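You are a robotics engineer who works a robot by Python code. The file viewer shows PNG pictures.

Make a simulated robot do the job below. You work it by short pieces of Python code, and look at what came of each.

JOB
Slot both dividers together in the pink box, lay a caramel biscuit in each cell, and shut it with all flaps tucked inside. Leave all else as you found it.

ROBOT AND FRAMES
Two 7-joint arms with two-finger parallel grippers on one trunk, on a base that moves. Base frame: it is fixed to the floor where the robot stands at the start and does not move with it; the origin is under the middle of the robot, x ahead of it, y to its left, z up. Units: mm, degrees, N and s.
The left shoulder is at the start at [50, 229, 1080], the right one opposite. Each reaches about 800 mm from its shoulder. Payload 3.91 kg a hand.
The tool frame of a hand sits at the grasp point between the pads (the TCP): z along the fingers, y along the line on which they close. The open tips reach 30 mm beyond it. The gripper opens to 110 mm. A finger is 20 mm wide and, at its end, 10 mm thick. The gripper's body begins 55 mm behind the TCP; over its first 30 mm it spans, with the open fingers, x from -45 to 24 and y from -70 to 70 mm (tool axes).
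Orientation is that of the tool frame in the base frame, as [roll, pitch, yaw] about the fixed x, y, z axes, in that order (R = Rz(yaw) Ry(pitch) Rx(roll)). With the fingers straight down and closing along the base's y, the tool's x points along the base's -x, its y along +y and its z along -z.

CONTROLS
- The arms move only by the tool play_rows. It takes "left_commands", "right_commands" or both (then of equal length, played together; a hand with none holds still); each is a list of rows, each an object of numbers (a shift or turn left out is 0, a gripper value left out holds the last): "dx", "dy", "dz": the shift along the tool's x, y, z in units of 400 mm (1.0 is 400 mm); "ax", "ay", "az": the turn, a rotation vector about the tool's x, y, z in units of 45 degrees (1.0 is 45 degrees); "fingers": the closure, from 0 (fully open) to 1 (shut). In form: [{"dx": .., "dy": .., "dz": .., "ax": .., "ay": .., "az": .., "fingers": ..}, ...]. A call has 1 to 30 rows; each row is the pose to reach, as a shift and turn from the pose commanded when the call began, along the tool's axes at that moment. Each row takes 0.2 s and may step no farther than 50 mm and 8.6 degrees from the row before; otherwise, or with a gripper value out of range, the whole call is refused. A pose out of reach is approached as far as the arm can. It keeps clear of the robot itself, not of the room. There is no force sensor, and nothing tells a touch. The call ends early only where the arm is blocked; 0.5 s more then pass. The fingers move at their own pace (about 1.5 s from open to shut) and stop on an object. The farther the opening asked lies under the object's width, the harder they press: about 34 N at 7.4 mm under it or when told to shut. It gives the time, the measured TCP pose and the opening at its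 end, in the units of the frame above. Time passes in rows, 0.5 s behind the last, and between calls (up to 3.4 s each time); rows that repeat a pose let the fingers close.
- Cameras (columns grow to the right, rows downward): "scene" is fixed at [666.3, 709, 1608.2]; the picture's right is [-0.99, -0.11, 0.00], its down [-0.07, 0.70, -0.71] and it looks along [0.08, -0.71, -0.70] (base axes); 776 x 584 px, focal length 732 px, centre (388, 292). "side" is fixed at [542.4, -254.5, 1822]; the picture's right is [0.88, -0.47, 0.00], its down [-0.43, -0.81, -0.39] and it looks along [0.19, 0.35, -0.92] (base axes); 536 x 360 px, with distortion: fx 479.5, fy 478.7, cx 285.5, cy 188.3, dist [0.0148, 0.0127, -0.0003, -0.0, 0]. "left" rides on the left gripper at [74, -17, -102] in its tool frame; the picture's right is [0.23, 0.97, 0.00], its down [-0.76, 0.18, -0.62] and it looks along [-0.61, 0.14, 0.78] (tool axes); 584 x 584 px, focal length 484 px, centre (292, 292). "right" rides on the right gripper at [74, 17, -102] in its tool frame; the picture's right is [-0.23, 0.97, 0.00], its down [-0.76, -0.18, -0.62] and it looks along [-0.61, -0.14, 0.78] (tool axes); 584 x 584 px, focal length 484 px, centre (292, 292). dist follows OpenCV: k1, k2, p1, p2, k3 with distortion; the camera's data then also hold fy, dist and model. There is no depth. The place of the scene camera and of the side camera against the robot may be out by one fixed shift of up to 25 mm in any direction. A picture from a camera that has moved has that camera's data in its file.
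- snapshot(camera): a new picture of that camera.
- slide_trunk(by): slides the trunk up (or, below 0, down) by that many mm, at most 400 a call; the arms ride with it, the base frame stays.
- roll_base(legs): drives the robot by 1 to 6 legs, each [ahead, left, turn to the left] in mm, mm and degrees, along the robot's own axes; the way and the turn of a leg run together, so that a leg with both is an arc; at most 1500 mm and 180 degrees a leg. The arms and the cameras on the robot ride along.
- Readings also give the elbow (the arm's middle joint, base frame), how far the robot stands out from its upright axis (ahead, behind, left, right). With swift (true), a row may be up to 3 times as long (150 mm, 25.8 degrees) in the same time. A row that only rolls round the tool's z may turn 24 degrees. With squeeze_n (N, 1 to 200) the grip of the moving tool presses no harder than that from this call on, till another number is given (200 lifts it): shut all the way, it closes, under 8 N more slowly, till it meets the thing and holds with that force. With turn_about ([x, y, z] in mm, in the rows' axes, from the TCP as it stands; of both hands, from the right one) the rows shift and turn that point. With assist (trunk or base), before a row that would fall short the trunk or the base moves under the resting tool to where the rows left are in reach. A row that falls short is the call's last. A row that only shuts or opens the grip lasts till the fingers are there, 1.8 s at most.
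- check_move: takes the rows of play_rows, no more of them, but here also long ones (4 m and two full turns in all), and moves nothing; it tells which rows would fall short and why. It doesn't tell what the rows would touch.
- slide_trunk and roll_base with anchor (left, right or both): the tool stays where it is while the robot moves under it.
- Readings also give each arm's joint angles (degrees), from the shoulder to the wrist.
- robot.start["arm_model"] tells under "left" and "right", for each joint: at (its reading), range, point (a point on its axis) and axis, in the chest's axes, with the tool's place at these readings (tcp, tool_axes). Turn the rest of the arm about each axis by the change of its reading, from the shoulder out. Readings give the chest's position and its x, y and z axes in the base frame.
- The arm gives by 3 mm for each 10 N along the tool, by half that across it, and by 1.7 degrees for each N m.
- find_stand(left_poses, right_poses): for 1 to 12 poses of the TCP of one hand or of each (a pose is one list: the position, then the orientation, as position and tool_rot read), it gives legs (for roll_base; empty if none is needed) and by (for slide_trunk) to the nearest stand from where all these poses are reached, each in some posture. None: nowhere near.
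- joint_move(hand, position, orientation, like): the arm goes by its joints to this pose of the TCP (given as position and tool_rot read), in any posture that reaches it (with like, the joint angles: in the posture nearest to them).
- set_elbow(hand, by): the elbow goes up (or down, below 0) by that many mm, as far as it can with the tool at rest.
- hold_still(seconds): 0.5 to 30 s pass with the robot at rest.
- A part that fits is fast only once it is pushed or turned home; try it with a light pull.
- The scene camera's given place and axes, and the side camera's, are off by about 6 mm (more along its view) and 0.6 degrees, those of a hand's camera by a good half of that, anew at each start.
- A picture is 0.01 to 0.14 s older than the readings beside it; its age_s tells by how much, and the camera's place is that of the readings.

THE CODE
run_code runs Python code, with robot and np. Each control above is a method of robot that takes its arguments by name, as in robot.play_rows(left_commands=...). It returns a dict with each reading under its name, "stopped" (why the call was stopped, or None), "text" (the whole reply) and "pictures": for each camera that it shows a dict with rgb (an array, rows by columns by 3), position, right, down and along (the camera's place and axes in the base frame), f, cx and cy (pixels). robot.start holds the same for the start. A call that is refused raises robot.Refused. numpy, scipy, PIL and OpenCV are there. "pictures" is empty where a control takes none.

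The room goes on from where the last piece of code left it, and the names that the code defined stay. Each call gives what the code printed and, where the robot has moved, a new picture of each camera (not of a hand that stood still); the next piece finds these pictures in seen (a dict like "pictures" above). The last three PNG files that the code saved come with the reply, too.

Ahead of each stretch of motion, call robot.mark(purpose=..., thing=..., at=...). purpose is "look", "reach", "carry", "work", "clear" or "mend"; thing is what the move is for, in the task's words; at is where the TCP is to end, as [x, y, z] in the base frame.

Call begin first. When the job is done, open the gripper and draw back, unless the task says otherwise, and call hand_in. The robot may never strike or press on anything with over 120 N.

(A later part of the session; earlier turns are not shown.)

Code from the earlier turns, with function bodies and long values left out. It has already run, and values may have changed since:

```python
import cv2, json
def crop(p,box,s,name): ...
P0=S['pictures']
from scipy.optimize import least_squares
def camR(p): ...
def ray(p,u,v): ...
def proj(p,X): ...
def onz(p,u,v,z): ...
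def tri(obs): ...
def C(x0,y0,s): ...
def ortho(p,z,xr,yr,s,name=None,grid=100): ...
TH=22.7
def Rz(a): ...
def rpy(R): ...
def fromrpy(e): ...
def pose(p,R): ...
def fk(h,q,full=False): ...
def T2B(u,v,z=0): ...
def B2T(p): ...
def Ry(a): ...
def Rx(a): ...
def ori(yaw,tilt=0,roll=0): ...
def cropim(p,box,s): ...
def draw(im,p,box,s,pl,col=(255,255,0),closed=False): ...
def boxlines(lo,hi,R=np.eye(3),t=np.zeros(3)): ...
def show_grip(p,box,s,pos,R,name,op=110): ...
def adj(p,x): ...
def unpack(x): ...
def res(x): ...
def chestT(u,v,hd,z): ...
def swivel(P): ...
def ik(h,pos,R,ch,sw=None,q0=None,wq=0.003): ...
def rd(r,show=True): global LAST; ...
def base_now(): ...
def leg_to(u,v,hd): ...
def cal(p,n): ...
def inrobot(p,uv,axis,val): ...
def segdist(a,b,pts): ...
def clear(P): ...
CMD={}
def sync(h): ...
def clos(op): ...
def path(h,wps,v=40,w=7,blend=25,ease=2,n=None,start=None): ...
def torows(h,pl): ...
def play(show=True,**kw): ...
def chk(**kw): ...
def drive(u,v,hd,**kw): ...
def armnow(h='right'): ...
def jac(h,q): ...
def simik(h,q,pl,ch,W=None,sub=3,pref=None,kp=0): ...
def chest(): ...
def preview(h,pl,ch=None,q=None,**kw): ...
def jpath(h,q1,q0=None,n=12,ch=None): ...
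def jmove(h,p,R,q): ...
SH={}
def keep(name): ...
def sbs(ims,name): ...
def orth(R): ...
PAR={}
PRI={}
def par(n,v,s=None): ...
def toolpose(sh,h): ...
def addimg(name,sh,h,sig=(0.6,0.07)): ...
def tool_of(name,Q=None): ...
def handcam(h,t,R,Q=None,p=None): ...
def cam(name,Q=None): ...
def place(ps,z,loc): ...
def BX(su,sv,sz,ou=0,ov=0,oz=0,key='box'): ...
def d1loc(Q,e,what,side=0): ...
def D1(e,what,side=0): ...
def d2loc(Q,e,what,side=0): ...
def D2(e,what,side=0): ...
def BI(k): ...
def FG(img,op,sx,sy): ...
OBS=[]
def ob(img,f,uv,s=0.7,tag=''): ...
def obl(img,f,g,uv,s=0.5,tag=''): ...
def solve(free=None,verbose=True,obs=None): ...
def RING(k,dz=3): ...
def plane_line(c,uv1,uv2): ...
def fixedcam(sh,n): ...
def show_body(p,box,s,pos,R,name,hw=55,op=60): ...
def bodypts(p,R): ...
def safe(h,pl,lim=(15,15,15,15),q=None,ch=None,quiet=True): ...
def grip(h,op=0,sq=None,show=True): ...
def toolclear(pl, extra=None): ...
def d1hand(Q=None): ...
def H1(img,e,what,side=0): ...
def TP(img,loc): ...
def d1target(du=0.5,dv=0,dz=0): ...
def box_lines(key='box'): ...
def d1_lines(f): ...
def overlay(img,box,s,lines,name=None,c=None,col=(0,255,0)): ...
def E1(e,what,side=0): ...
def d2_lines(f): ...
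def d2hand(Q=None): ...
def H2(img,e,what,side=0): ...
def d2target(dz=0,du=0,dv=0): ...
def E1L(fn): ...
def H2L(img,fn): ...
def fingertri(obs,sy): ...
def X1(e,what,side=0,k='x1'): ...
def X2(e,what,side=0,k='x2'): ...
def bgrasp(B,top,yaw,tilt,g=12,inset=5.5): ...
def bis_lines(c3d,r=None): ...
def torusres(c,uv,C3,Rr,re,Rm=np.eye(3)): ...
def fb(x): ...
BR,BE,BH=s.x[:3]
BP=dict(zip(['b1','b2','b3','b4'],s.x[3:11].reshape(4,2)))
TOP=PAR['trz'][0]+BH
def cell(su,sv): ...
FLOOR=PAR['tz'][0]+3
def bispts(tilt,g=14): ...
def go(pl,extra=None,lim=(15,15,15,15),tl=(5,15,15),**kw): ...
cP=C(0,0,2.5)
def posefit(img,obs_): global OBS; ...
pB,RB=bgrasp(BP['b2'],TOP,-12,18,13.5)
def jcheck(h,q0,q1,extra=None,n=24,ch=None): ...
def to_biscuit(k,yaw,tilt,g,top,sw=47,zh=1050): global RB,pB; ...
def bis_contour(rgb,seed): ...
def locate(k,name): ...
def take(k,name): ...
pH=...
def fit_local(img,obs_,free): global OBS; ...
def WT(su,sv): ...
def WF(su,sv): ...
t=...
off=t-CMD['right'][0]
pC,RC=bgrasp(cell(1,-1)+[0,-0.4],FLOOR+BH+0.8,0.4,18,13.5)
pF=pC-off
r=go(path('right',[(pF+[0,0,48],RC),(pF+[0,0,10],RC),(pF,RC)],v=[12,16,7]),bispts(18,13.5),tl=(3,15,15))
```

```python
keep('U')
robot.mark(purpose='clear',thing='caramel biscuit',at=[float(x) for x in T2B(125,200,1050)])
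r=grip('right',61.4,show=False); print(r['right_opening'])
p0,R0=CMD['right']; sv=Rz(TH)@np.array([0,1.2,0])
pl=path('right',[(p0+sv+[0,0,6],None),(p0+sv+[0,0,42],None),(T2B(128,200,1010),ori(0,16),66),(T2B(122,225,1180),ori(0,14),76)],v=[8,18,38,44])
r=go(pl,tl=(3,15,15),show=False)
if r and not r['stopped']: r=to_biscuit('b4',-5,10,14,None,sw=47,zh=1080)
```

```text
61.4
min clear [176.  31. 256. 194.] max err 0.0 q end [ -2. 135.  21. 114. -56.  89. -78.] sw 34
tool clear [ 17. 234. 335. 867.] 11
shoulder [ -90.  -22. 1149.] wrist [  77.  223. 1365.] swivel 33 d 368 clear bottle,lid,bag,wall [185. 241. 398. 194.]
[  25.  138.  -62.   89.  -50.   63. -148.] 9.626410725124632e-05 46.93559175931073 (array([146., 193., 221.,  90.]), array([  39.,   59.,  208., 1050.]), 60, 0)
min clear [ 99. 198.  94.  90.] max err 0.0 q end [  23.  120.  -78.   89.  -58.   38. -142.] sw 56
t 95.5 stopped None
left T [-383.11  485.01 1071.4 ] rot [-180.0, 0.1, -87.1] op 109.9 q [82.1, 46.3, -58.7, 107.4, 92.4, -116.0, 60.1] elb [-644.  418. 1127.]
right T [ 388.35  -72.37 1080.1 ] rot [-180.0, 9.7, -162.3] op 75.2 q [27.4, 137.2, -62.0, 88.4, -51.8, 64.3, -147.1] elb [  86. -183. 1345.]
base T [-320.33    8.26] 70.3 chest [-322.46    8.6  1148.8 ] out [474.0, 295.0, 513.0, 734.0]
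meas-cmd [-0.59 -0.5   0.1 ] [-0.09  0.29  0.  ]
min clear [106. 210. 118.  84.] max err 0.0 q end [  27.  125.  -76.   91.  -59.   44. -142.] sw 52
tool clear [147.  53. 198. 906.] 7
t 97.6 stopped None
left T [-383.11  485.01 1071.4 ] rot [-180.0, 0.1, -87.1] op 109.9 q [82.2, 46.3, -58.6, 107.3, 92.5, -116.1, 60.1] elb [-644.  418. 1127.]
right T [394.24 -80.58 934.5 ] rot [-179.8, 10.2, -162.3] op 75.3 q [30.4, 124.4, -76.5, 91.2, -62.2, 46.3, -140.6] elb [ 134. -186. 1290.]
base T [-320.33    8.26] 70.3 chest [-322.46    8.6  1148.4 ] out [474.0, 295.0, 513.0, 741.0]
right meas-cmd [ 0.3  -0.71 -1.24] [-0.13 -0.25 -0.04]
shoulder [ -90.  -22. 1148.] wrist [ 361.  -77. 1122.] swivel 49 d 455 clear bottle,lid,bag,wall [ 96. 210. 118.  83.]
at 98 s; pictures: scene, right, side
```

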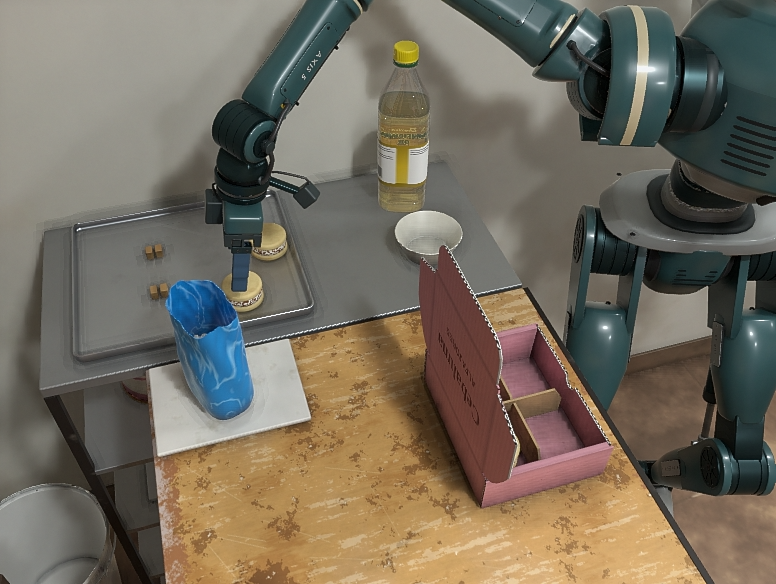

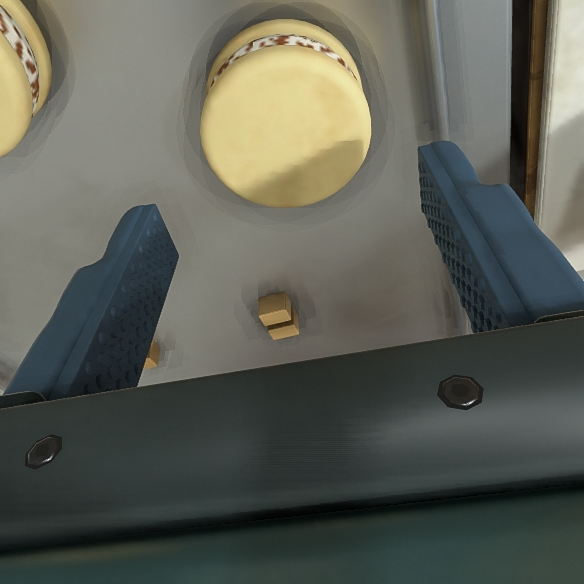

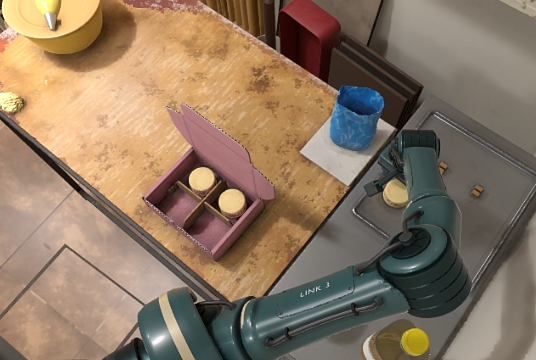

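```python
pB,RB=bgrasp(BP['b4'],TOP,-5,10,14,inset=12)
r=take('b4','V')
if r and 56<r['right_opening']<59:
    pC,RC=bgrasp([77.5,270.8],FLOOR+BH+0.6,0.4,10,14,inset=12)
    robot.mark(purpose='carry',thing='caramel biscuit',at=[float(x) for x in pC])
    pH=pC+[0,0,60]; p0,R0=CMD['right']
    pl=path('right',[(p0+[0,0,28],None),(T2B(385,-70,1050),None),(T2B(350,30,1150),ori(-3,10)),(T2B(280,165,1182),RC),(T2B(105,262,1182),RC),(T2B(75,271,1070),RC),(pH,RC)],v=[16,38,44,45,45,42,36])
    r=go(pl,bispts(10,14))
```

```text
biscuit at [397.3  -79.97   0.45] model [397.8  -79.95] n 65 median res 0.12706207232073208 true-cmd [ 0.54 -0.29 -0.54]
min clear [ 86. 194.  97.  83.] max err 0.0 q end [  30.  120.  -80.   91.  -64.   41. -138.] sw 52
tool clear [142.  54. 196. 865.] 5
shoulder [ -90.  -22. 1148.] wrist [ 357.  -76. 1081.] swivel 52 d 455 clear bottle,lid,bag,wall [ 87. 194.  97.  90.]
opening 56.8
min clear [ 87. 108.  99.  76.] max err 0.0 q end [-34. 147.  16. 125. -72.  48. -54.] sw 54
tool clear [ 37.  45. 196. 848.] 25
t 105.9 stopped None
left T [-383.01  484.97 1071.4 ] rot [-180.0, 0.1, -87.1] op 109.9 q [82.1, 46.3, -58.7, 107.4, 92.4, -116.1, 60.1] elb [-644.  418. 1127.]
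right T [ 68.26 271.49 952.7 ] rot [-179.9, 10.0, -156.8] op 56.8 q [-40.9, 134.8, 27.7, 124.5, -81.4, 61.0, -50.3] elb [ 166.   57. 1308.]
base T [-320.33    8.26] 70.3 chest [-322.46    8.6  1148.6 ] out [474.0, 295.0, 513.0, 516.0]
right meas-cmd [-1.88  0.74 -0.79] [-0.09 -0.04  0.08]
shoulder [ -90.  -22. 1149.] wrist [  37.  271. 1140.] swivel 39 d 319 clear bottle,lid,bag,wall [211.  99. 301. 324.]
at 106 s; pictures: scene, right, side
```

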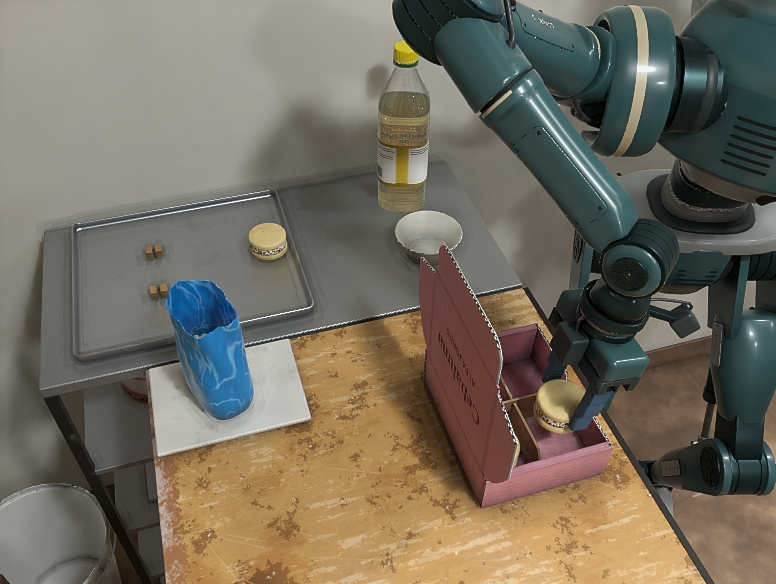

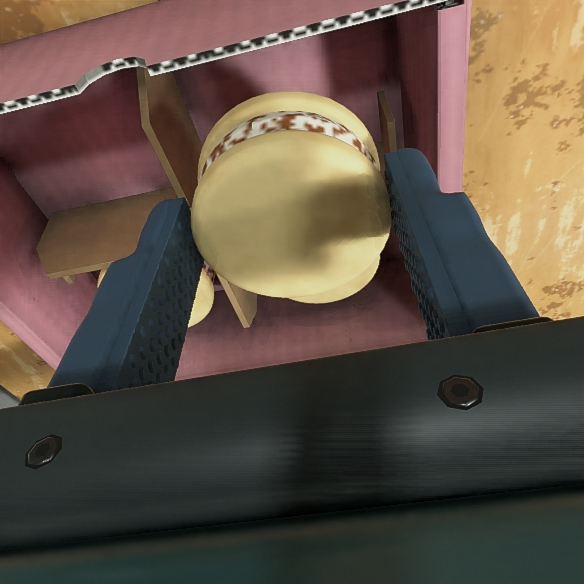

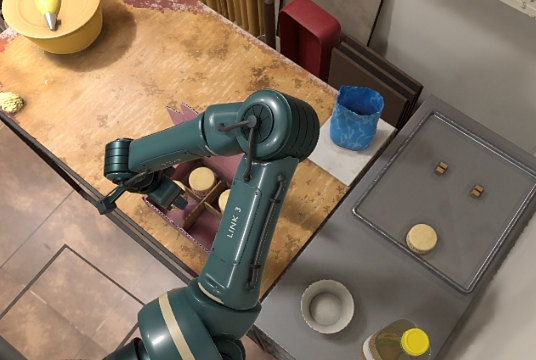

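```python
keep('W'); addimg('RW',SH['W'],'right')
def bisin(img,pc,Rc):
    return [l for l in bis_lines(np.zeros(3),BR)]
overlay('RW',(0,0,480,340),2.5,box_lines()+d1_lines(X1)+d2_lines(X2),'a.png'); crop(seen['right'],(0,0,480,340),2.5,'b.png')
t,R=tool_of('RW'); print(B2T(t),B2T(pH))
# biscuit in hand
c=cam('RW'); sil=[(191,212),(196,245),(240,288),(290,298),(345,283),(380,250),(391,210),(240,100),(285,92),(335,103),(212,130)]
def f(x): return np.array([min(torusres(c,uv,T2B(x[0],x[1],x[2]+BH-BE),BR,BE),torusres(c,uv,T2B(x[0],x[1],x[2]+BE),BR,BE)) for uv in sil])
s=least_squares(f,[77,271,904]); print(s.x,s.fun)
```

```text
[ 68.74 271.08 952.39] [ 70.14 270.75 953.49]
[ 76.09 270.85 902.41] [-0.39 -0.14  0.21  0.27 -0.06 -0.19  0.    0.91 -0.15 -0.2  -0.3 ]
at 106 s; pictures: a.png, b.png
```

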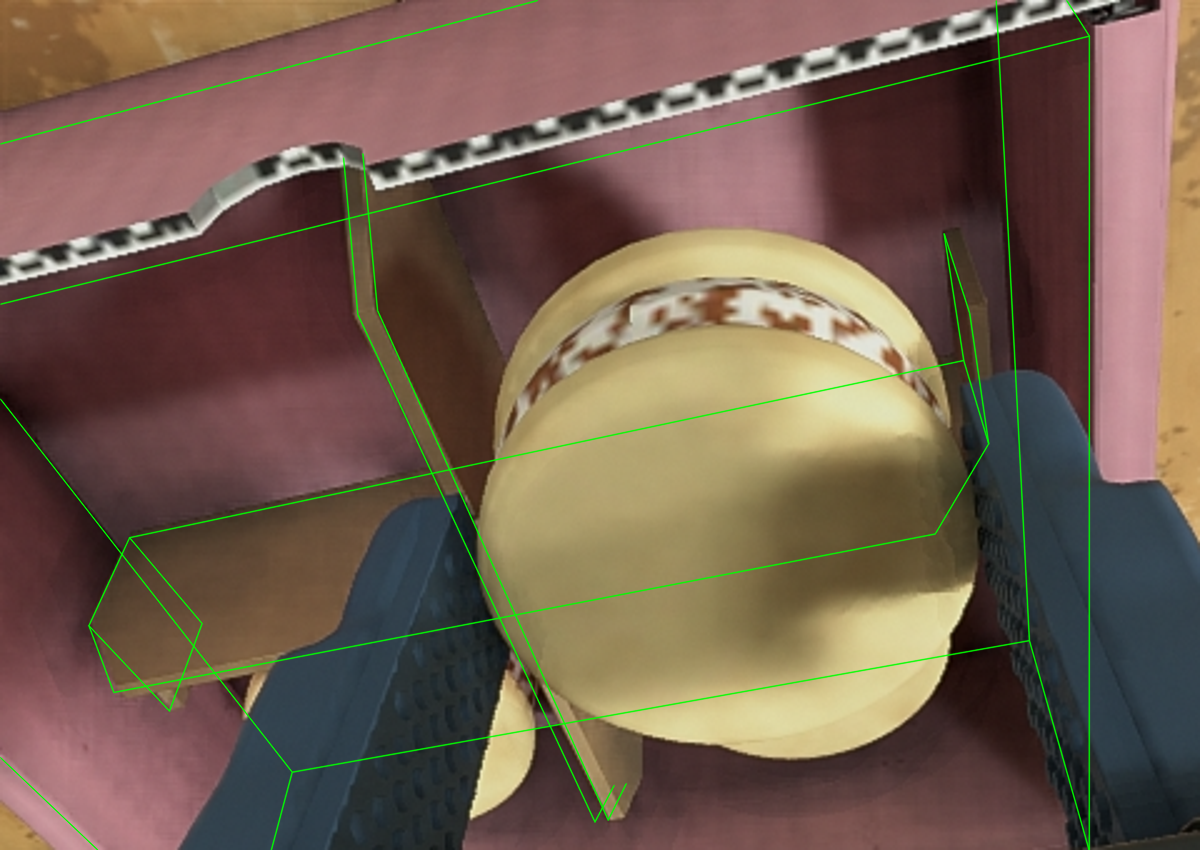

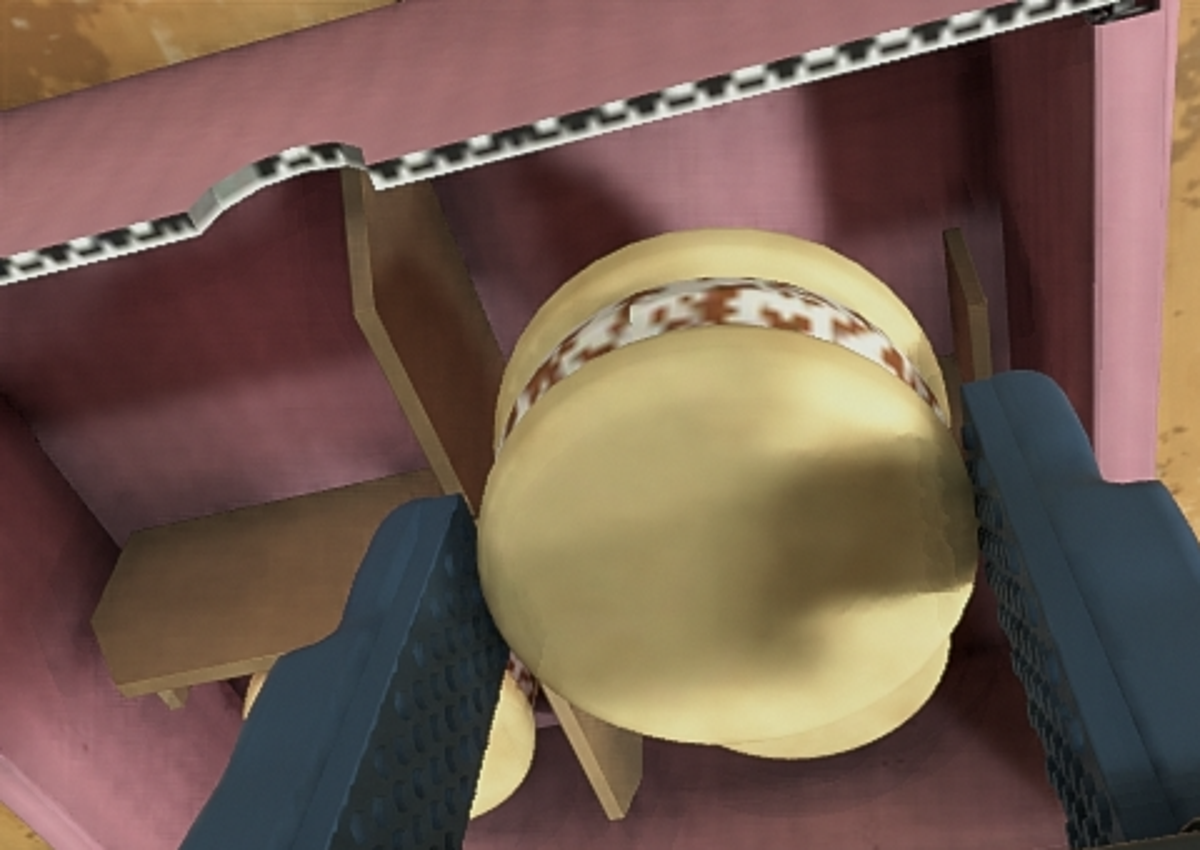

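```python
t,R=fit_local('RW',[(X2(-1,'cham'),cP(615,819)),(X2(1,'cham'),cP(364,314)),(X2(1,'cham'),X2(-1,'cham'),cP(460,510)),(X1(-1,'cham'),cP(124,691)),(X1(-1,'endbot',1),cP(131,532)),(X1(-1,'tipT'),cP(177,707)),(X1(1,'tipT'),cP(978,305)),(X1(1,'tipB'),cP(952,229)),
  (WF(1,-1),WF(-1,-1),cP(40,442)),(WF(1,1),WF(-1,1),cP(1008,330)),(WT(1,1),WT(-1,1),cP(1095,30)),(WT(1,1),WT(-1,1),cP(1094,440))],['x1','x2'])
off=t-CMD['right'][0]; print('true-cmd',Rz(-TH)@off, cell(-1,1))
pC,RC=bgrasp([77.3,cell(-1,1)[1]+0.6],FLOOR+BH+0.6,0.4,10,14,inset=12)
pF=pC-off
r=go(path('right',[(pF+[0,0,48],RC),(pF+[0,0,10],RC),(pF,RC)],v=[12,16,7]),bispts(10,14),tl=(3,15,15))
```

```text
cost 6.5
x1 [112.31 227.76  90.54] +- [0.41 0.2  0.15]
x2 [113.71 227.63   0.61] +- [0.41 0.25 0.25]
true-cmd [-1.52  0.33 -0.64] [ 76.99 271.17]
min clear [211.  70. 281. 325.] max err 0.0 q end [-51. 137.  26. 123. -90.  54. -44.] sw 42
tool clear [ 84. 329. 421. 844.] 7
t 107.7 stopped None
left T [-383.01  484.97 1071.4 ] rot [-180.0, 0.1, -87.1] op 109.9 q [82.1, 46.3, -58.7, 107.4, 92.4, -116.1, 60.1] elb [-644.  418. 1127.]
right T [ 71.06 271.19 893.3 ] rot [-179.9, 10.0, -156.8] op 56.8 q [-50.4, 137.4, 25.6, 122.7, -90.0, 53.7, -44.5] elb [ 167.   88. 1284.]
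base T [-320.33    8.26] 70.3 chest [-322.37    8.57 1148.6 ] out [474.0, 295.0, 513.0, 505.0]
right meas-cmd [-0.4  -0.2  -0.83] [-0.09 -0.04  0.08]
shoulder [ -90.  -22. 1149.] wrist [  39.  271. 1082.] swivel 42 d 328 clear bottle,lid,bag,wall [216.  71. 282. 357.]
at 108 s; pictures: scene, right, side
```

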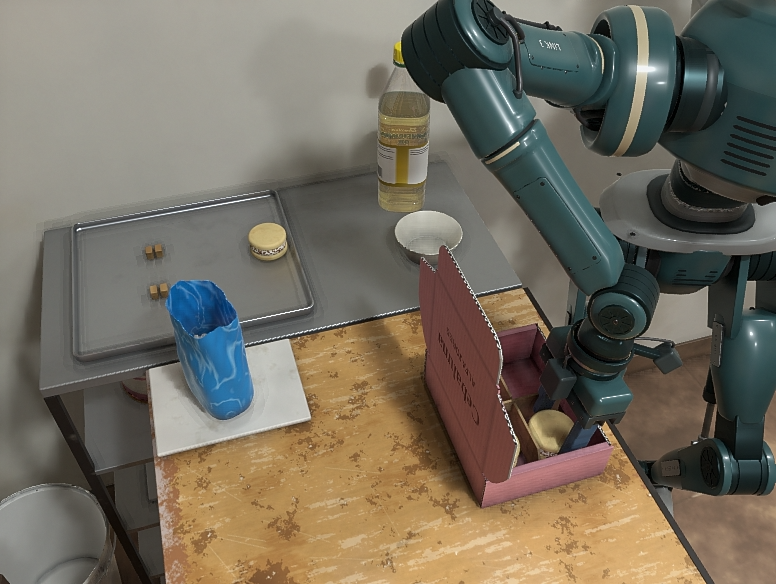

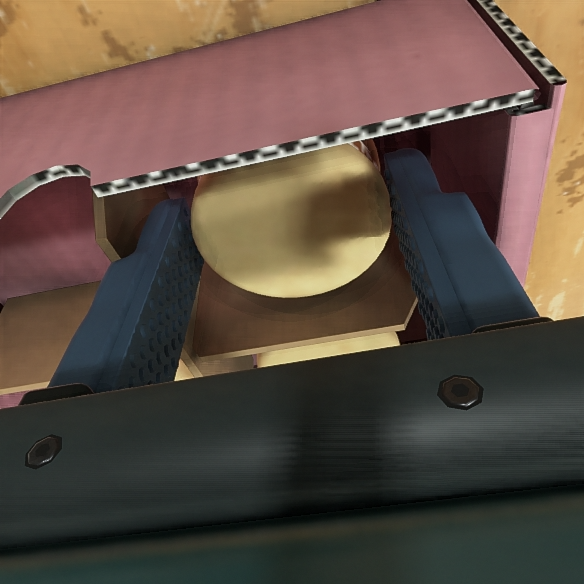

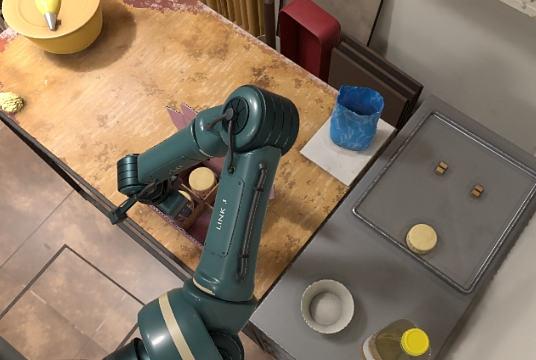

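```python
keep('X')
robot.mark(purpose='clear',thing='caramel biscuit',at=[float(x) for x in T2B(85,262,1050)])
r=grip('right',60.8,show=False); print(r['right_opening'])
p0,R0=CMD['right']; sv=Rz(TH)@np.array([0,0.3,0])
pl=path('right',[(p0+sv+[0,0,42],None),(T2B(80,265,1010),ori(0,10),66),(T2B(120,240,1180),ori(0,12),76)],v=[18,38,44])
r=go(pl,tl=(3,15,15),show=False)
for tilt,sw in[(10,47),(10,55),(5,55)]:
    pB,RB=bgrasp(BP['b3'],TOP,-15,tilt,14,inset=9)
    ph=T2B(385,-120,1055)
    q,e,P,s=ik('right',ph,RB,chest(),sw,[40,130,-70,85,-55,50,-135]); print(q.round(0),e,s,jcheck('right',LAST['right_joint angles'],q))
    pl2=path('right',[(pB+[0,0,42],RB),(pB,RB)],v=30,start=(ph,RB,0)); preview('right',pl2[::2],q=q)
```

```text
61.2
min clear [184.  73. 284. 216.] max err 0.0 q end [-11. 129.  33. 110. -60.  95. -75.] sw 25
tool clear [ 71. 317. 402. 869.] 11
shoulder [ -90.  -23. 1147.] wrist [  82.  238. 1365.] swivel 24 d 381 clear bottle,lid,bag,wall [181. 225. 355. 214.]
[  30.  138.  -71.   90.  -53.   60. -142.] 4.9868486516067786e-05 46.96345344097624 (array([135., 183., 212.,  71.]), array([  31.,   55.,  185., 1025.]), 76, 0)
[ 383. -122. 1050.] [  31.  138.  -72.   90.  -53.   60. -142.] err 0.0 sw 47 d 459 [  81. -198. 1339.] [134. 271. 224.  70.]
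[ 368. -140. 1012.] [  33.  138.  -78.   95.  -55.   53. -141.] err 0.0 sw 49 d 443 [  78. -208. 1332.] [125. 270. 213.  60.]
[ 351. -162.  966.] [  36.  137.  -87.   98.  -58.   45. -141.] err 0.0 sw 52 d 429 [  79. -217. 1322.] [ 98. 257. 207.  51.]
[ 340. -175.  918.] [  37.  134.  -95.   99.  -60.   37. -141.] err 0.0 sw 56 d 425 [  91. -219. 1306.] [ 73. 247. 200.  49.]
[ 339. -176.  894.] [  37.  131.  -97.   99.  -62.   34. -139.] err 0.0 sw 58 d 428 [ 103. -217. 1296.] [ 66. 242. 192.  51.]
[  24.  140.  -72.   90.  -45.   56. -146.] 8.797165615062738e-05 54.88824299800678 (array([150., 170., 202.,  93.]), array([  19.,   52.,  185., 1025.]), 77, 0)
[ 383. -122. 1050.] [  24.  140.  -73.   90.  -45.   55. -146.] err 0.0 sw 55 d 459 [  82. -177. 1356.] [150. 270. 224.  91.]
[ 368. -140. 1012.] [  26.  139.  -79.   95.  -47.   49. -146.] err 0.0 sw 57 d 443 [  82. -186. 1349.] [140. 270. 213.  82.]
[ 351. -162.  966.] [  28.  138.  -87.   98.  -49.   41. -146.] err 0.0 sw 59 d 429 [  86. -195. 1338.] [111. 257. 207.  73.]
[ 340. -175.  918.] [  30.  134.  -94.   99.  -52.   33. -146.] err 0.0 sw 63 d 425 [ 101. -198. 1320.] [ 86. 247. 200.  70.]
[ 339. -176.  894.] [  29.  130.  -96.   99.  -52.   29. -145.] err 0.0 sw 65 d 428 [ 113. -196. 1308.] [ 79. 242. 192.  72.]
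[  23.  138.  -71.   85.  -41.   62. -150.] 0.00013161394366420097 54.87677155870826 (array([146., 175., 198.,  96.]), array([  20.,   55.,  190., 1025.]), 75, 0)
[ 383. -122. 1050.] [  23.  138.  -72.   85.  -41.   61. -150.] err 0.0 sw 55 d 475 [  93. -174. 1349.] [145. 268. 224.  94.]
[ 369. -140. 1012.] [  26.  137.  -79.   90.  -43.   55. -150.] err 0.0 sw 57 d 460 [  92. -184. 1341.] [138. 269. 212.  84.]
[ 353. -162.  966.] [  29.  135.  -86.   93.  -44.   47. -151.] err 0.0 sw 59 d 447 [  95. -194. 1329.] [114. 269. 205.  74.]
[ 342. -176.  917.] [  31.  132.  -93.   94.  -46.   40. -152.] err 0.0 sw 62 d 444 [ 108. -199. 1311.] [ 89. 259. 196.  69.]
[ 342. -177.  893.] [  31.  129.  -96.   94.  -46.   37. -151.] err 0.0 sw 63 d 446 [ 118. -198. 1298.] [ 82. 253. 188.  70.]
at 111 s; pictures: scene, right, side
```

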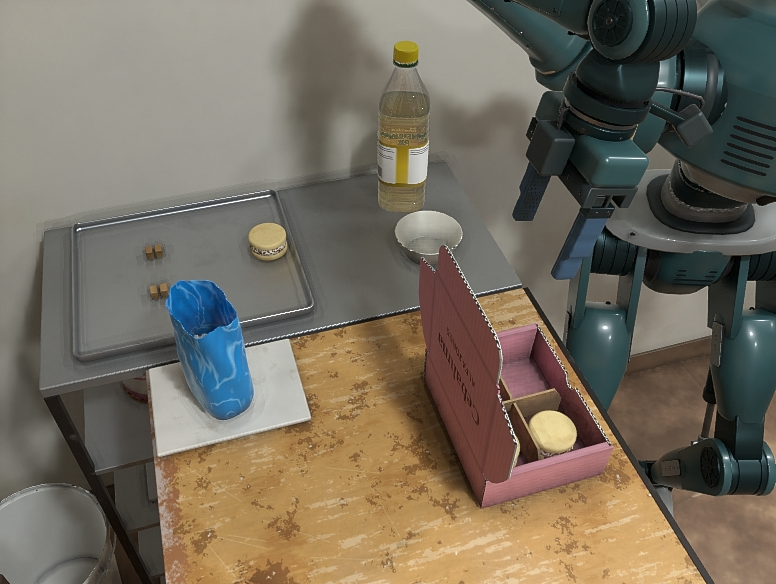

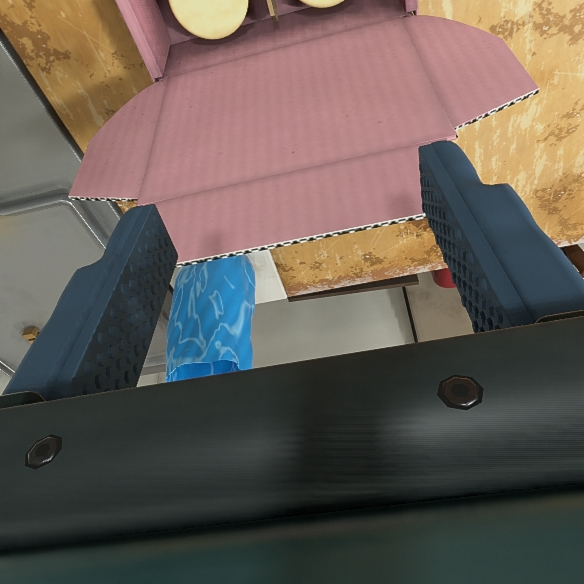

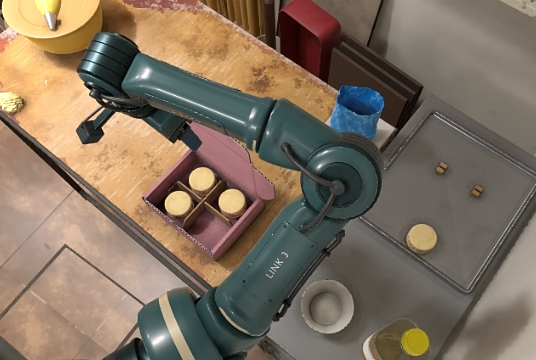

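```python
keep('Y')
pB,RB=bgrasp(BP['b3'],TOP,-15,5,14,inset=9)
robot.mark(purpose='reach',thing='caramel biscuit',at=[float(x) for x in pB])
ph=T2B(388,-115,1070)
q,e,P,s=ik('right',ph,RB,chest(),49,[40,130,-70,85,-55,50,-135]); jc=jcheck('right',LAST['right_joint angles'],q); print(q.round(0),e,s,jc)
if jc[1][:3].min()>25:
    r=jmove('right',ph,RB,q)
    if not r['stopped']: r=go(path('right',[(pB+[0,0,70],RB,74),(pB+[0,0,42],RB,74)],v=[36,25]),lim=(25,25,25,25))
```

```text
[  26.  137.  -68.   83.  -45.   67. -147.] 0.00012493724273556108 48.929314582975906 (array([138., 188., 215.,  85.]), array([  30.,   59.,  198., 1040.]), 72, 0)
t 114.3 stopped None
left T [-383.01  484.97 1071.4 ] rot [-180.0, 0.1, -87.1] op 109.9 q [82.1, 46.3, -58.7, 107.3, 92.4, -116.1, 60.1] elb [-644.  419. 1130.]
right T [ 388.68 -115.65 1069.2 ] rot [-179.8, 5.1, -172.2] op 75.8 q [27.9, 136.4, -68.2, 82.9, -47.1, 67.6, -146.1] elb [  92. -183. 1340.]
base T [-320.33    8.26] 70.3 chest [-321.9     7.61 1147.5 ] out [474.0, 295.0, 513.0, 752.0]
meas-cmd [ 0.68 -0.65 -0.8 ] [-0.18 -0.13  0.08]
min clear [ 83. 265. 205.  48.] max err 0.0 q end [  38.  134.  -92.   95.  -53.   46. -148.] sw 54
tool clear [201. 124. 117. 905.] 7
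t 116.4 stopped None
left T [-383.11  485.01 1071.4 ] rot [-180.0, 0.1, -87.1] op 109.9 q [82.1, 46.3, -58.6, 107.3, 92.5, -116.1, 60.1] elb [-644.  419. 1130.]
right T [ 341.74 -177.32  935.4 ] rot [179.9, 5.1, -172.3] op 75.3 q [38.5, 133.9, -92.7, 94.5, -53.8, 46.3, -147.5] elb [  89. -221. 1305.]
base T [-320.33    8.26] 70.3 chest [-321.9     7.61 1147.5 ] out [474.0, 295.0, 513.0, 729.0]
right meas-cmd [-0.21 -0.78  0.18] [ 0.11 -0.09  0.01]
shoulder [ -90.  -23. 1148.] wrist [ 327. -174. 1124.] swivel 53 d 443 clear bottle,lid,bag,wall [ 81. 267. 206.  46.]
at 116 s; pictures: scene, right, side
```

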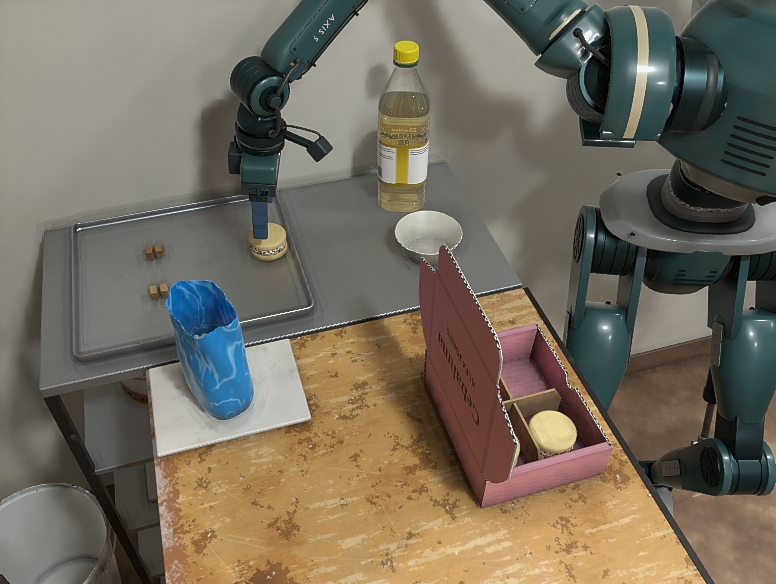

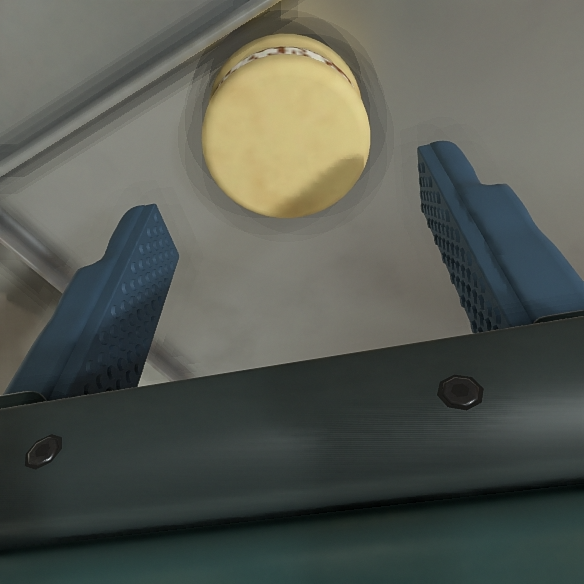

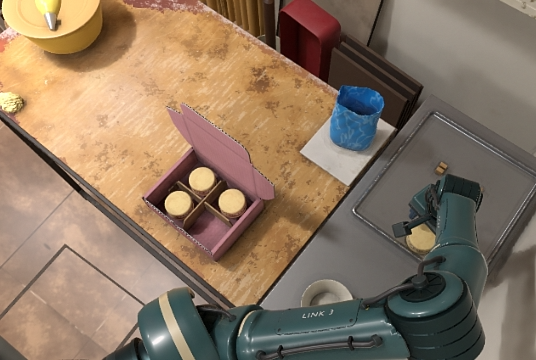

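```python
r=take('b3','Z')
if r and 56<r['right_opening']<59:
    pC,RC=bgrasp([78,184.5],FLOOR+BH+0.6,0.4,5,14,inset=9)
    robot.mark(purpose='carry',thing='caramel biscuit',at=[float(x) for x in pC])
    pH=pC+[0,0,60]; p0,R0=CMD['right']
    r=go(path('right',[(p0+[0,0,28],None),(T2B(390,-90,1050),ori(-8,5))],v=[16,38]),bispts(5,14),lim=(30,30,30,30),show=False)
    if r and not r['stopped']:
        pl=path('right',[(T2B(360,30,1150),ori(-3,5)),(T2B(285,160,1182),RC),(T2B(115,225,1182),RC),(T2B(85,200,1070),RC),(pH+[0,0,25],RC),(pH,RC)],v=[44,45,45,42,38,25])
        r=go(pl,bispts(5,14))
```

```text
biscuit at [ 342.66 -177.73    0.84] model [ 343.55 -176.97] n 63 median res 0.1365059563433273 true-cmd [ 0.65 -0.25  0.29]
min clear [ 68. 254. 188.  47.] max err 0.0 q end [  39.  129.  -97.   94.  -55.   41. -146.] sw 56
tool clear [206. 163. 117. 863.] 5
shoulder [ -89.  -23. 1148.] wrist [ 327. -173. 1081.] swivel 56 d 447 clear bottle,lid,bag,wall [ 67. 255. 188.  49.]
opening 57.2
min clear [ 69. 254. 189.  49.] max err 0.0 q end [  29.  133.  -66.   85.  -51.   67. -147.] sw 44
tool clear [183.  92. 117. 847.] 9
shoulder [ -89.  -23. 1147.] wrist [ 374.  -91. 1238.] swivel 43 d 477 clear bottle,lid,bag,wall [122. 267. 207.  76.]
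min clear [126.  88. 207.  80.] max err 0.0 q end [-19. 147.  -4. 138. -70.  36. -63.] sw 61
tool clear [ 38.  48. 206. 904.] 20
t 125.6 stopped None
left T [-383.01  484.97 1071.5 ] rot [-180.0, 0.1, -87.1] op 109.9 q [82.1, 46.3, -58.7, 107.4, 92.4, -116.0, 60.1] elb [-644.  419. 1130.]
right T [ 75.33 183.44 952.8 ] rot [-180.0, 5.0, -157.0] op 57.2 q [-18.1, 129.3, 2.1, 138.6, -81.5, 53.0, -56.1] elb [ 163.  -25. 1330.]
base T [-320.33    8.26] 70.3 chest [-322.49    9.05 1148.9 ] out [474.0, 295.0, 513.0, 543.0]
right meas-cmd [-1.02 -1.05 -0.17] [-0.  -0.  -0.1]
shoulder [ -90.  -22. 1149.] wrist [  59.  183. 1142.] swivel 42 d 253 clear bottle,lid,bag,wall [188.  87. 312. 240.]
at 126 s; pictures: scene, right, side
```

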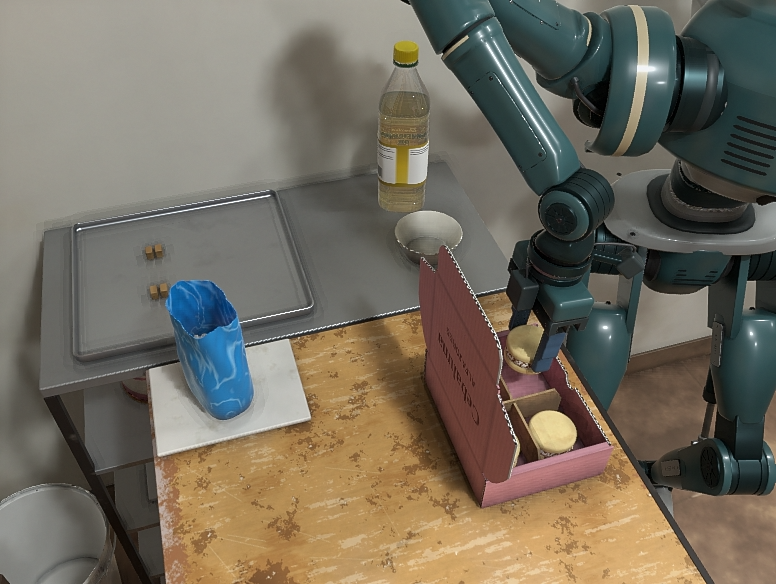

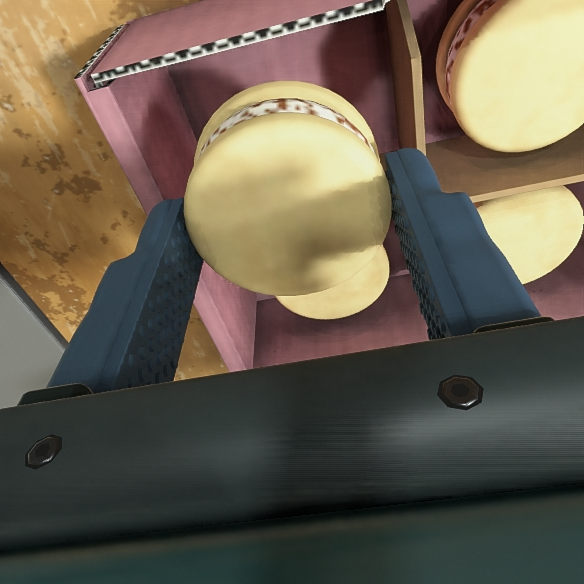

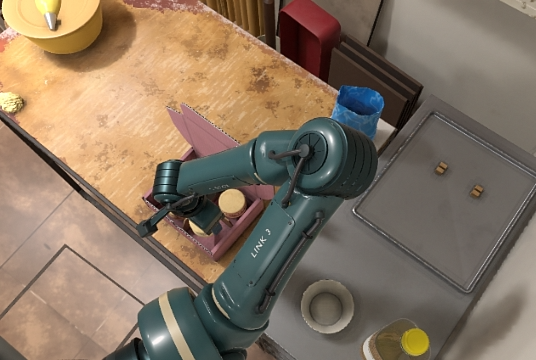

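```python
keep('A2'); addimg('RA2',SH['A2'],'right')
overlay('RA2',(60,0,584,380),2.2,box_lines()+d1_lines(X1)+d2_lines(X2),'a.png'); crop(seen['right'],(60,0,584,380),2.2,'b.png')
t,R=tool_of('RA2'); print(B2T(t),B2T(pH))
```

```text
[ 75.64 182.55 952.75] [ 76.35 184.49 952.97]
at 126 s; pictures: a.png, b.png
```

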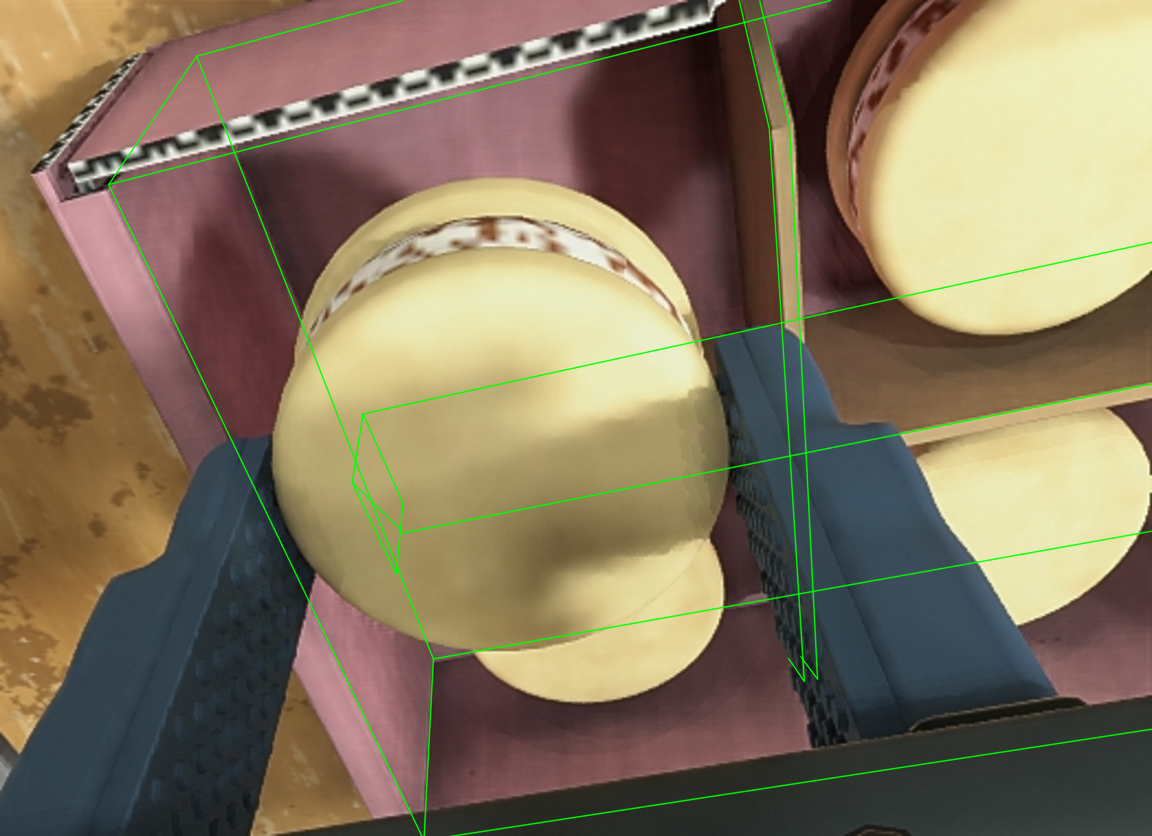

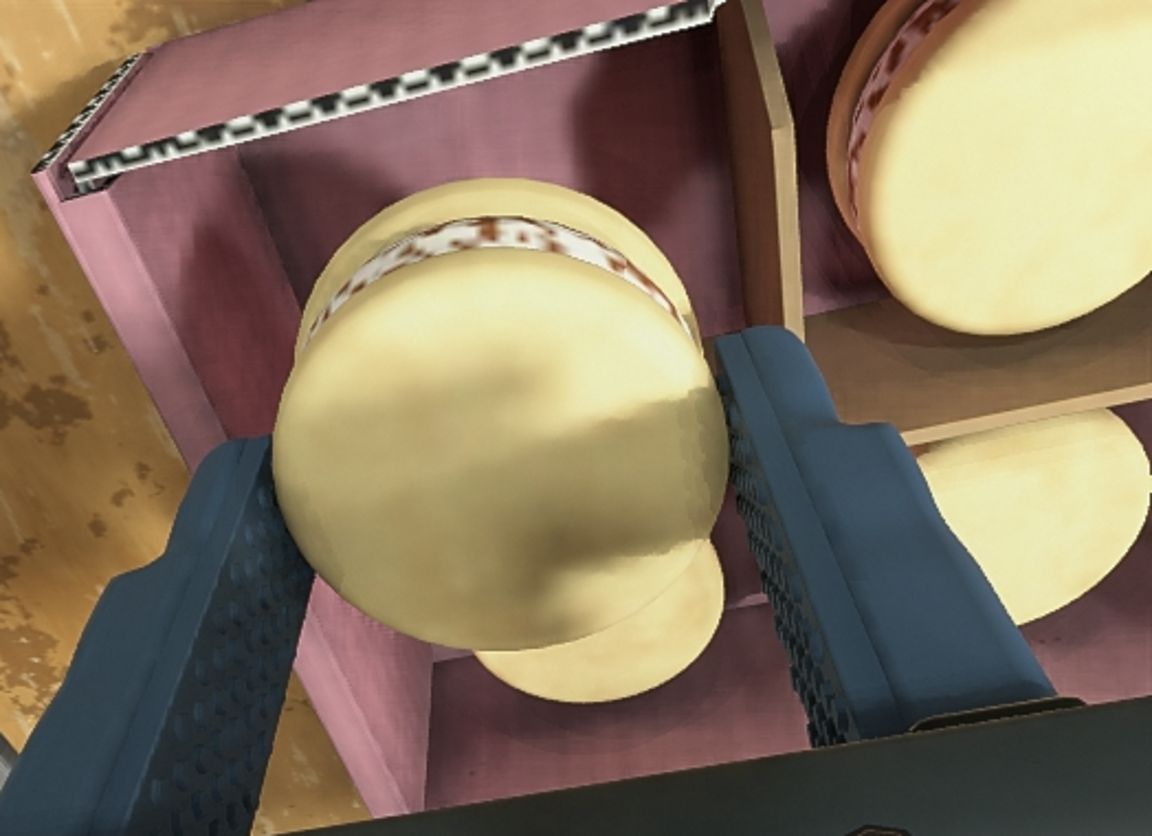

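```python
cQ=C(60,0,2.2)
t,R=fit_local('RA2',[(X2(1,'cham'),cQ(782,126)),(X2(1,'cham'),X2(-1,'cham'),cQ(794,320)),(X1(1,'cham'),X1(-1,'cham'),cQ(910,438)),(X1(1,'cham'),X1(-1,'cham'),cQ(1150,390)),(X1(1,'endbot',1),X1(-1,'endbot',1),cQ(810,314)),
  (WF(1,-1),WF(-1,-1),cQ(238,155)),(WF(1,-1),WF(-1,-1),cQ(298,310)),(WF(1,-1),cQ(432,662)),(WT(1,-1),WT(-1,-1),cQ(107,193)),(WT(1,-1),WT(-1,-1),cQ(226,438)),(BX(1,1,1),BX(1,-1,1),cQ(745,606))],['x1','x2'])
off=t-CMD['right'][0]; print('true-cmd',Rz(-TH)@off, cell(-1,-1))
pC,RC=bgrasp([78,cell(-1,-1)[1]],FLOOR+BH+0.6,0.4,5,14,inset=9)
pF=pC-off
r=go(path('right',[(pF+[0,0,48],RC),(pF+[0,0,10],RC),(pF,RC)],v=[12,16,7]),bispts(5,14),tl=(3,15,15))
```

```text
cost 5.4
x1 [112.58 227.76  90.39] +- [0.33 1.   0.32]
x2 [113.27 228.19   0.92] +- [0.37 0.44 0.48]
true-cmd [-1.09 -2.15 -0.62] [ 78.17 184.91]
min clear [189.  59. 284. 243.] max err 0.0 q end [-34. 130.   4. 136. -95.  46. -47.] sw 46
tool clear [ 72. 288. 335. 844.] 7
t 127.4 stopped None
left T [-383.01  484.97 1071.4 ] rot [-180.0, 0.1, -87.1] op 109.9 q [82.3, 46.3, -58.6, 107.3, 92.6, -116.2, 60.1] elb [-645.  417. 1125.]
right T [ 77.08 187.37 893.5 ] rot [-180.0, 5.0, -157.0] op 57.2 q [-33.4, 130.7, 4.0, 136.0, -94.2, 45.4, -46.8] elb [ 176.   19. 1304.]
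base T [-320.33    8.26] 70.3 chest [-322.97    8.93 1146.3 ] out [474.0, 295.0, 513.0, 537.0]
right meas-cmd [-0.36  0.32 -0.09] [-0.  -0.  -0.1]
shoulder [ -91.  -22. 1146.] wrist [  60.  187. 1083.] swivel 46 d 266 clear bottle,lid,bag,wall [199.  60. 285. 287.]
at 127 s; pictures: scene, right, side
```

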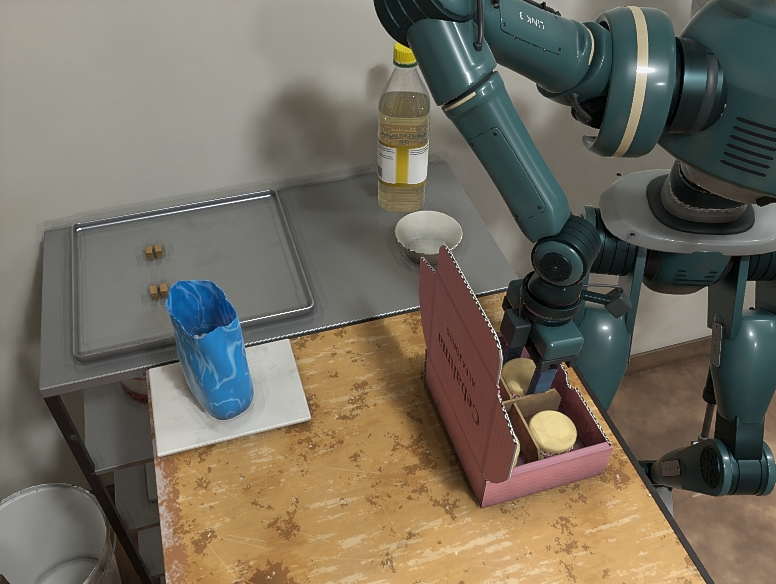

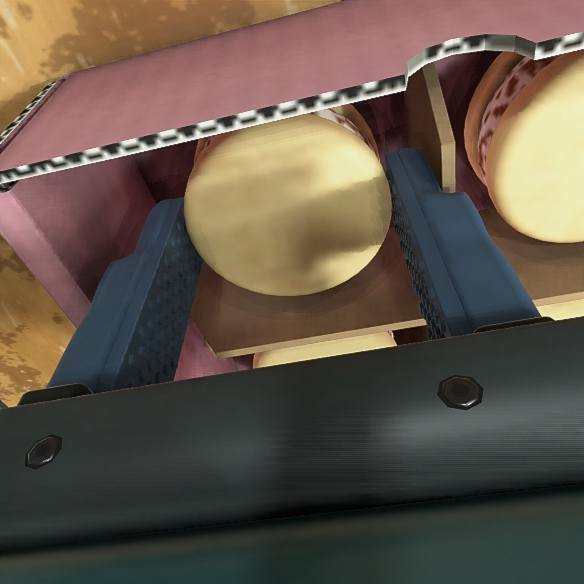

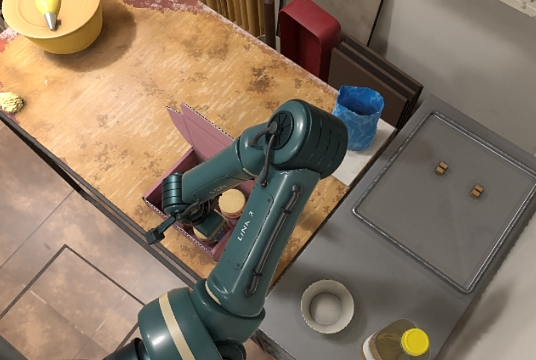

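```python
keep('B2')
robot.mark(purpose='clear',thing='caramel biscuit',at=[float(x) for x in T2B(60,215,1030)])
r=grip('right',61.0,show=False); print(r['right_opening'])
p0,R0=CMD['right']
pl=path('right',[(p0+Rz(TH)@[0,-0.6,42],None),(T2B(55,218,1030),ori(0,5),90)],v=[18,32])
r=go(pl,tl=(3,15,15))
```

```text
61.4
min clear [192.  61. 287. 238.] max err 0.0 q end [-13. 134.  15. 133. -62.  63. -62.] sw 41
tool clear [ 72. 288. 337. 868.] 8
t 130.1 stopped None
left T [-383.24  484.96 1071.2 ] rot [-180.0, 0.1, -87.1] op 109.9 q [82.2, 46.3, -58.6, 107.3, 92.5, -116.1, 60.1] elb [-647.  418. 1126.]
right T [  55.14  218.88 1030.3 ] rot [-180.0, 4.9, -157.5] op 89.9 q [-15.0, 131.7, 17.7, 132.6, -64.2, 65.4, -60.4] elb [ 148.  -29. 1346.]
base T [-320.33    8.26] 70.3 chest [-323.09    9.41 1147.7 ] out [474.0, 295.0, 513.0, 530.0]
right meas-cmd [0.14 0.88 0.3 ] [-0.04  0.09 -0.2 ]
shoulder [ -91.  -21. 1148.] wrist [  38.  219. 1219.] swivel 38 d 282 clear bottle,lid,bag,wall [193. 146. 354. 238.]
at 130 s; pictures: scene, right, side
```

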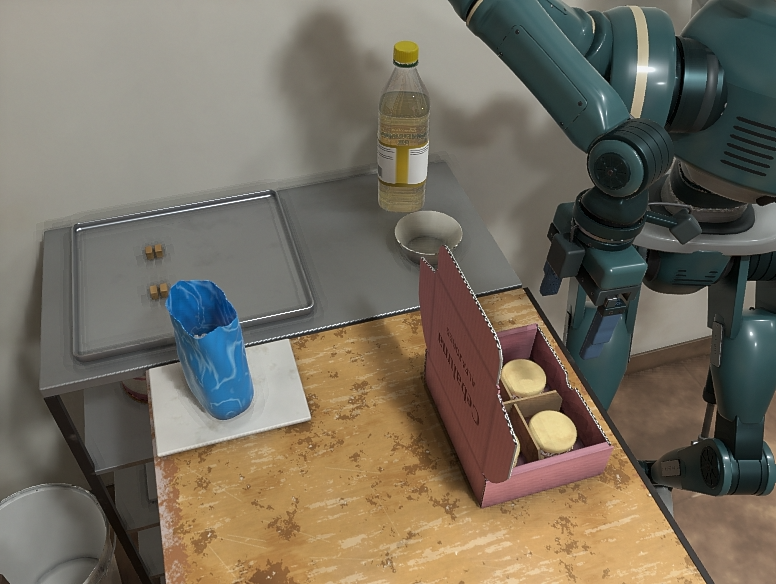

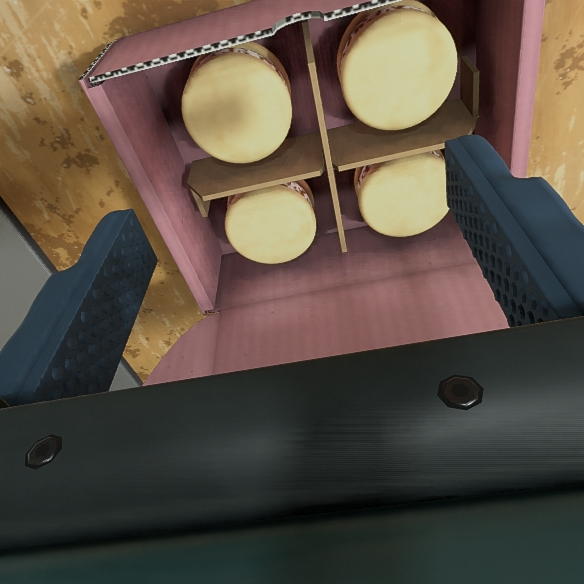

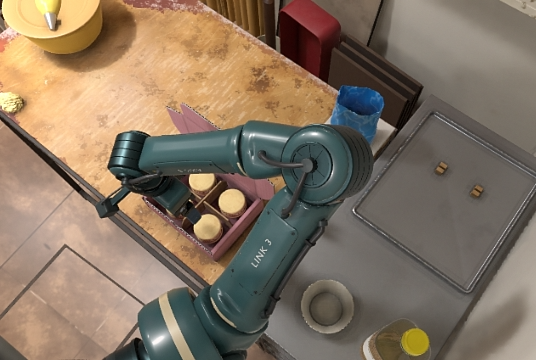

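```python
keep('C2'); addimg('RC2',SH['C2'],'right'); addimg('RY',SH['Y'],'right')
crop(seen['right'],(60,0,560,400),2.3,'a.png'); crop(SH['Y']['pics']['right'],(50,0,560,280),2.3,'b.png'); crop(P0['scene'],(410,235,540,515),4,'c.png')
```

```text
at 130 s; pictures: a.png, b.png, c.png
```

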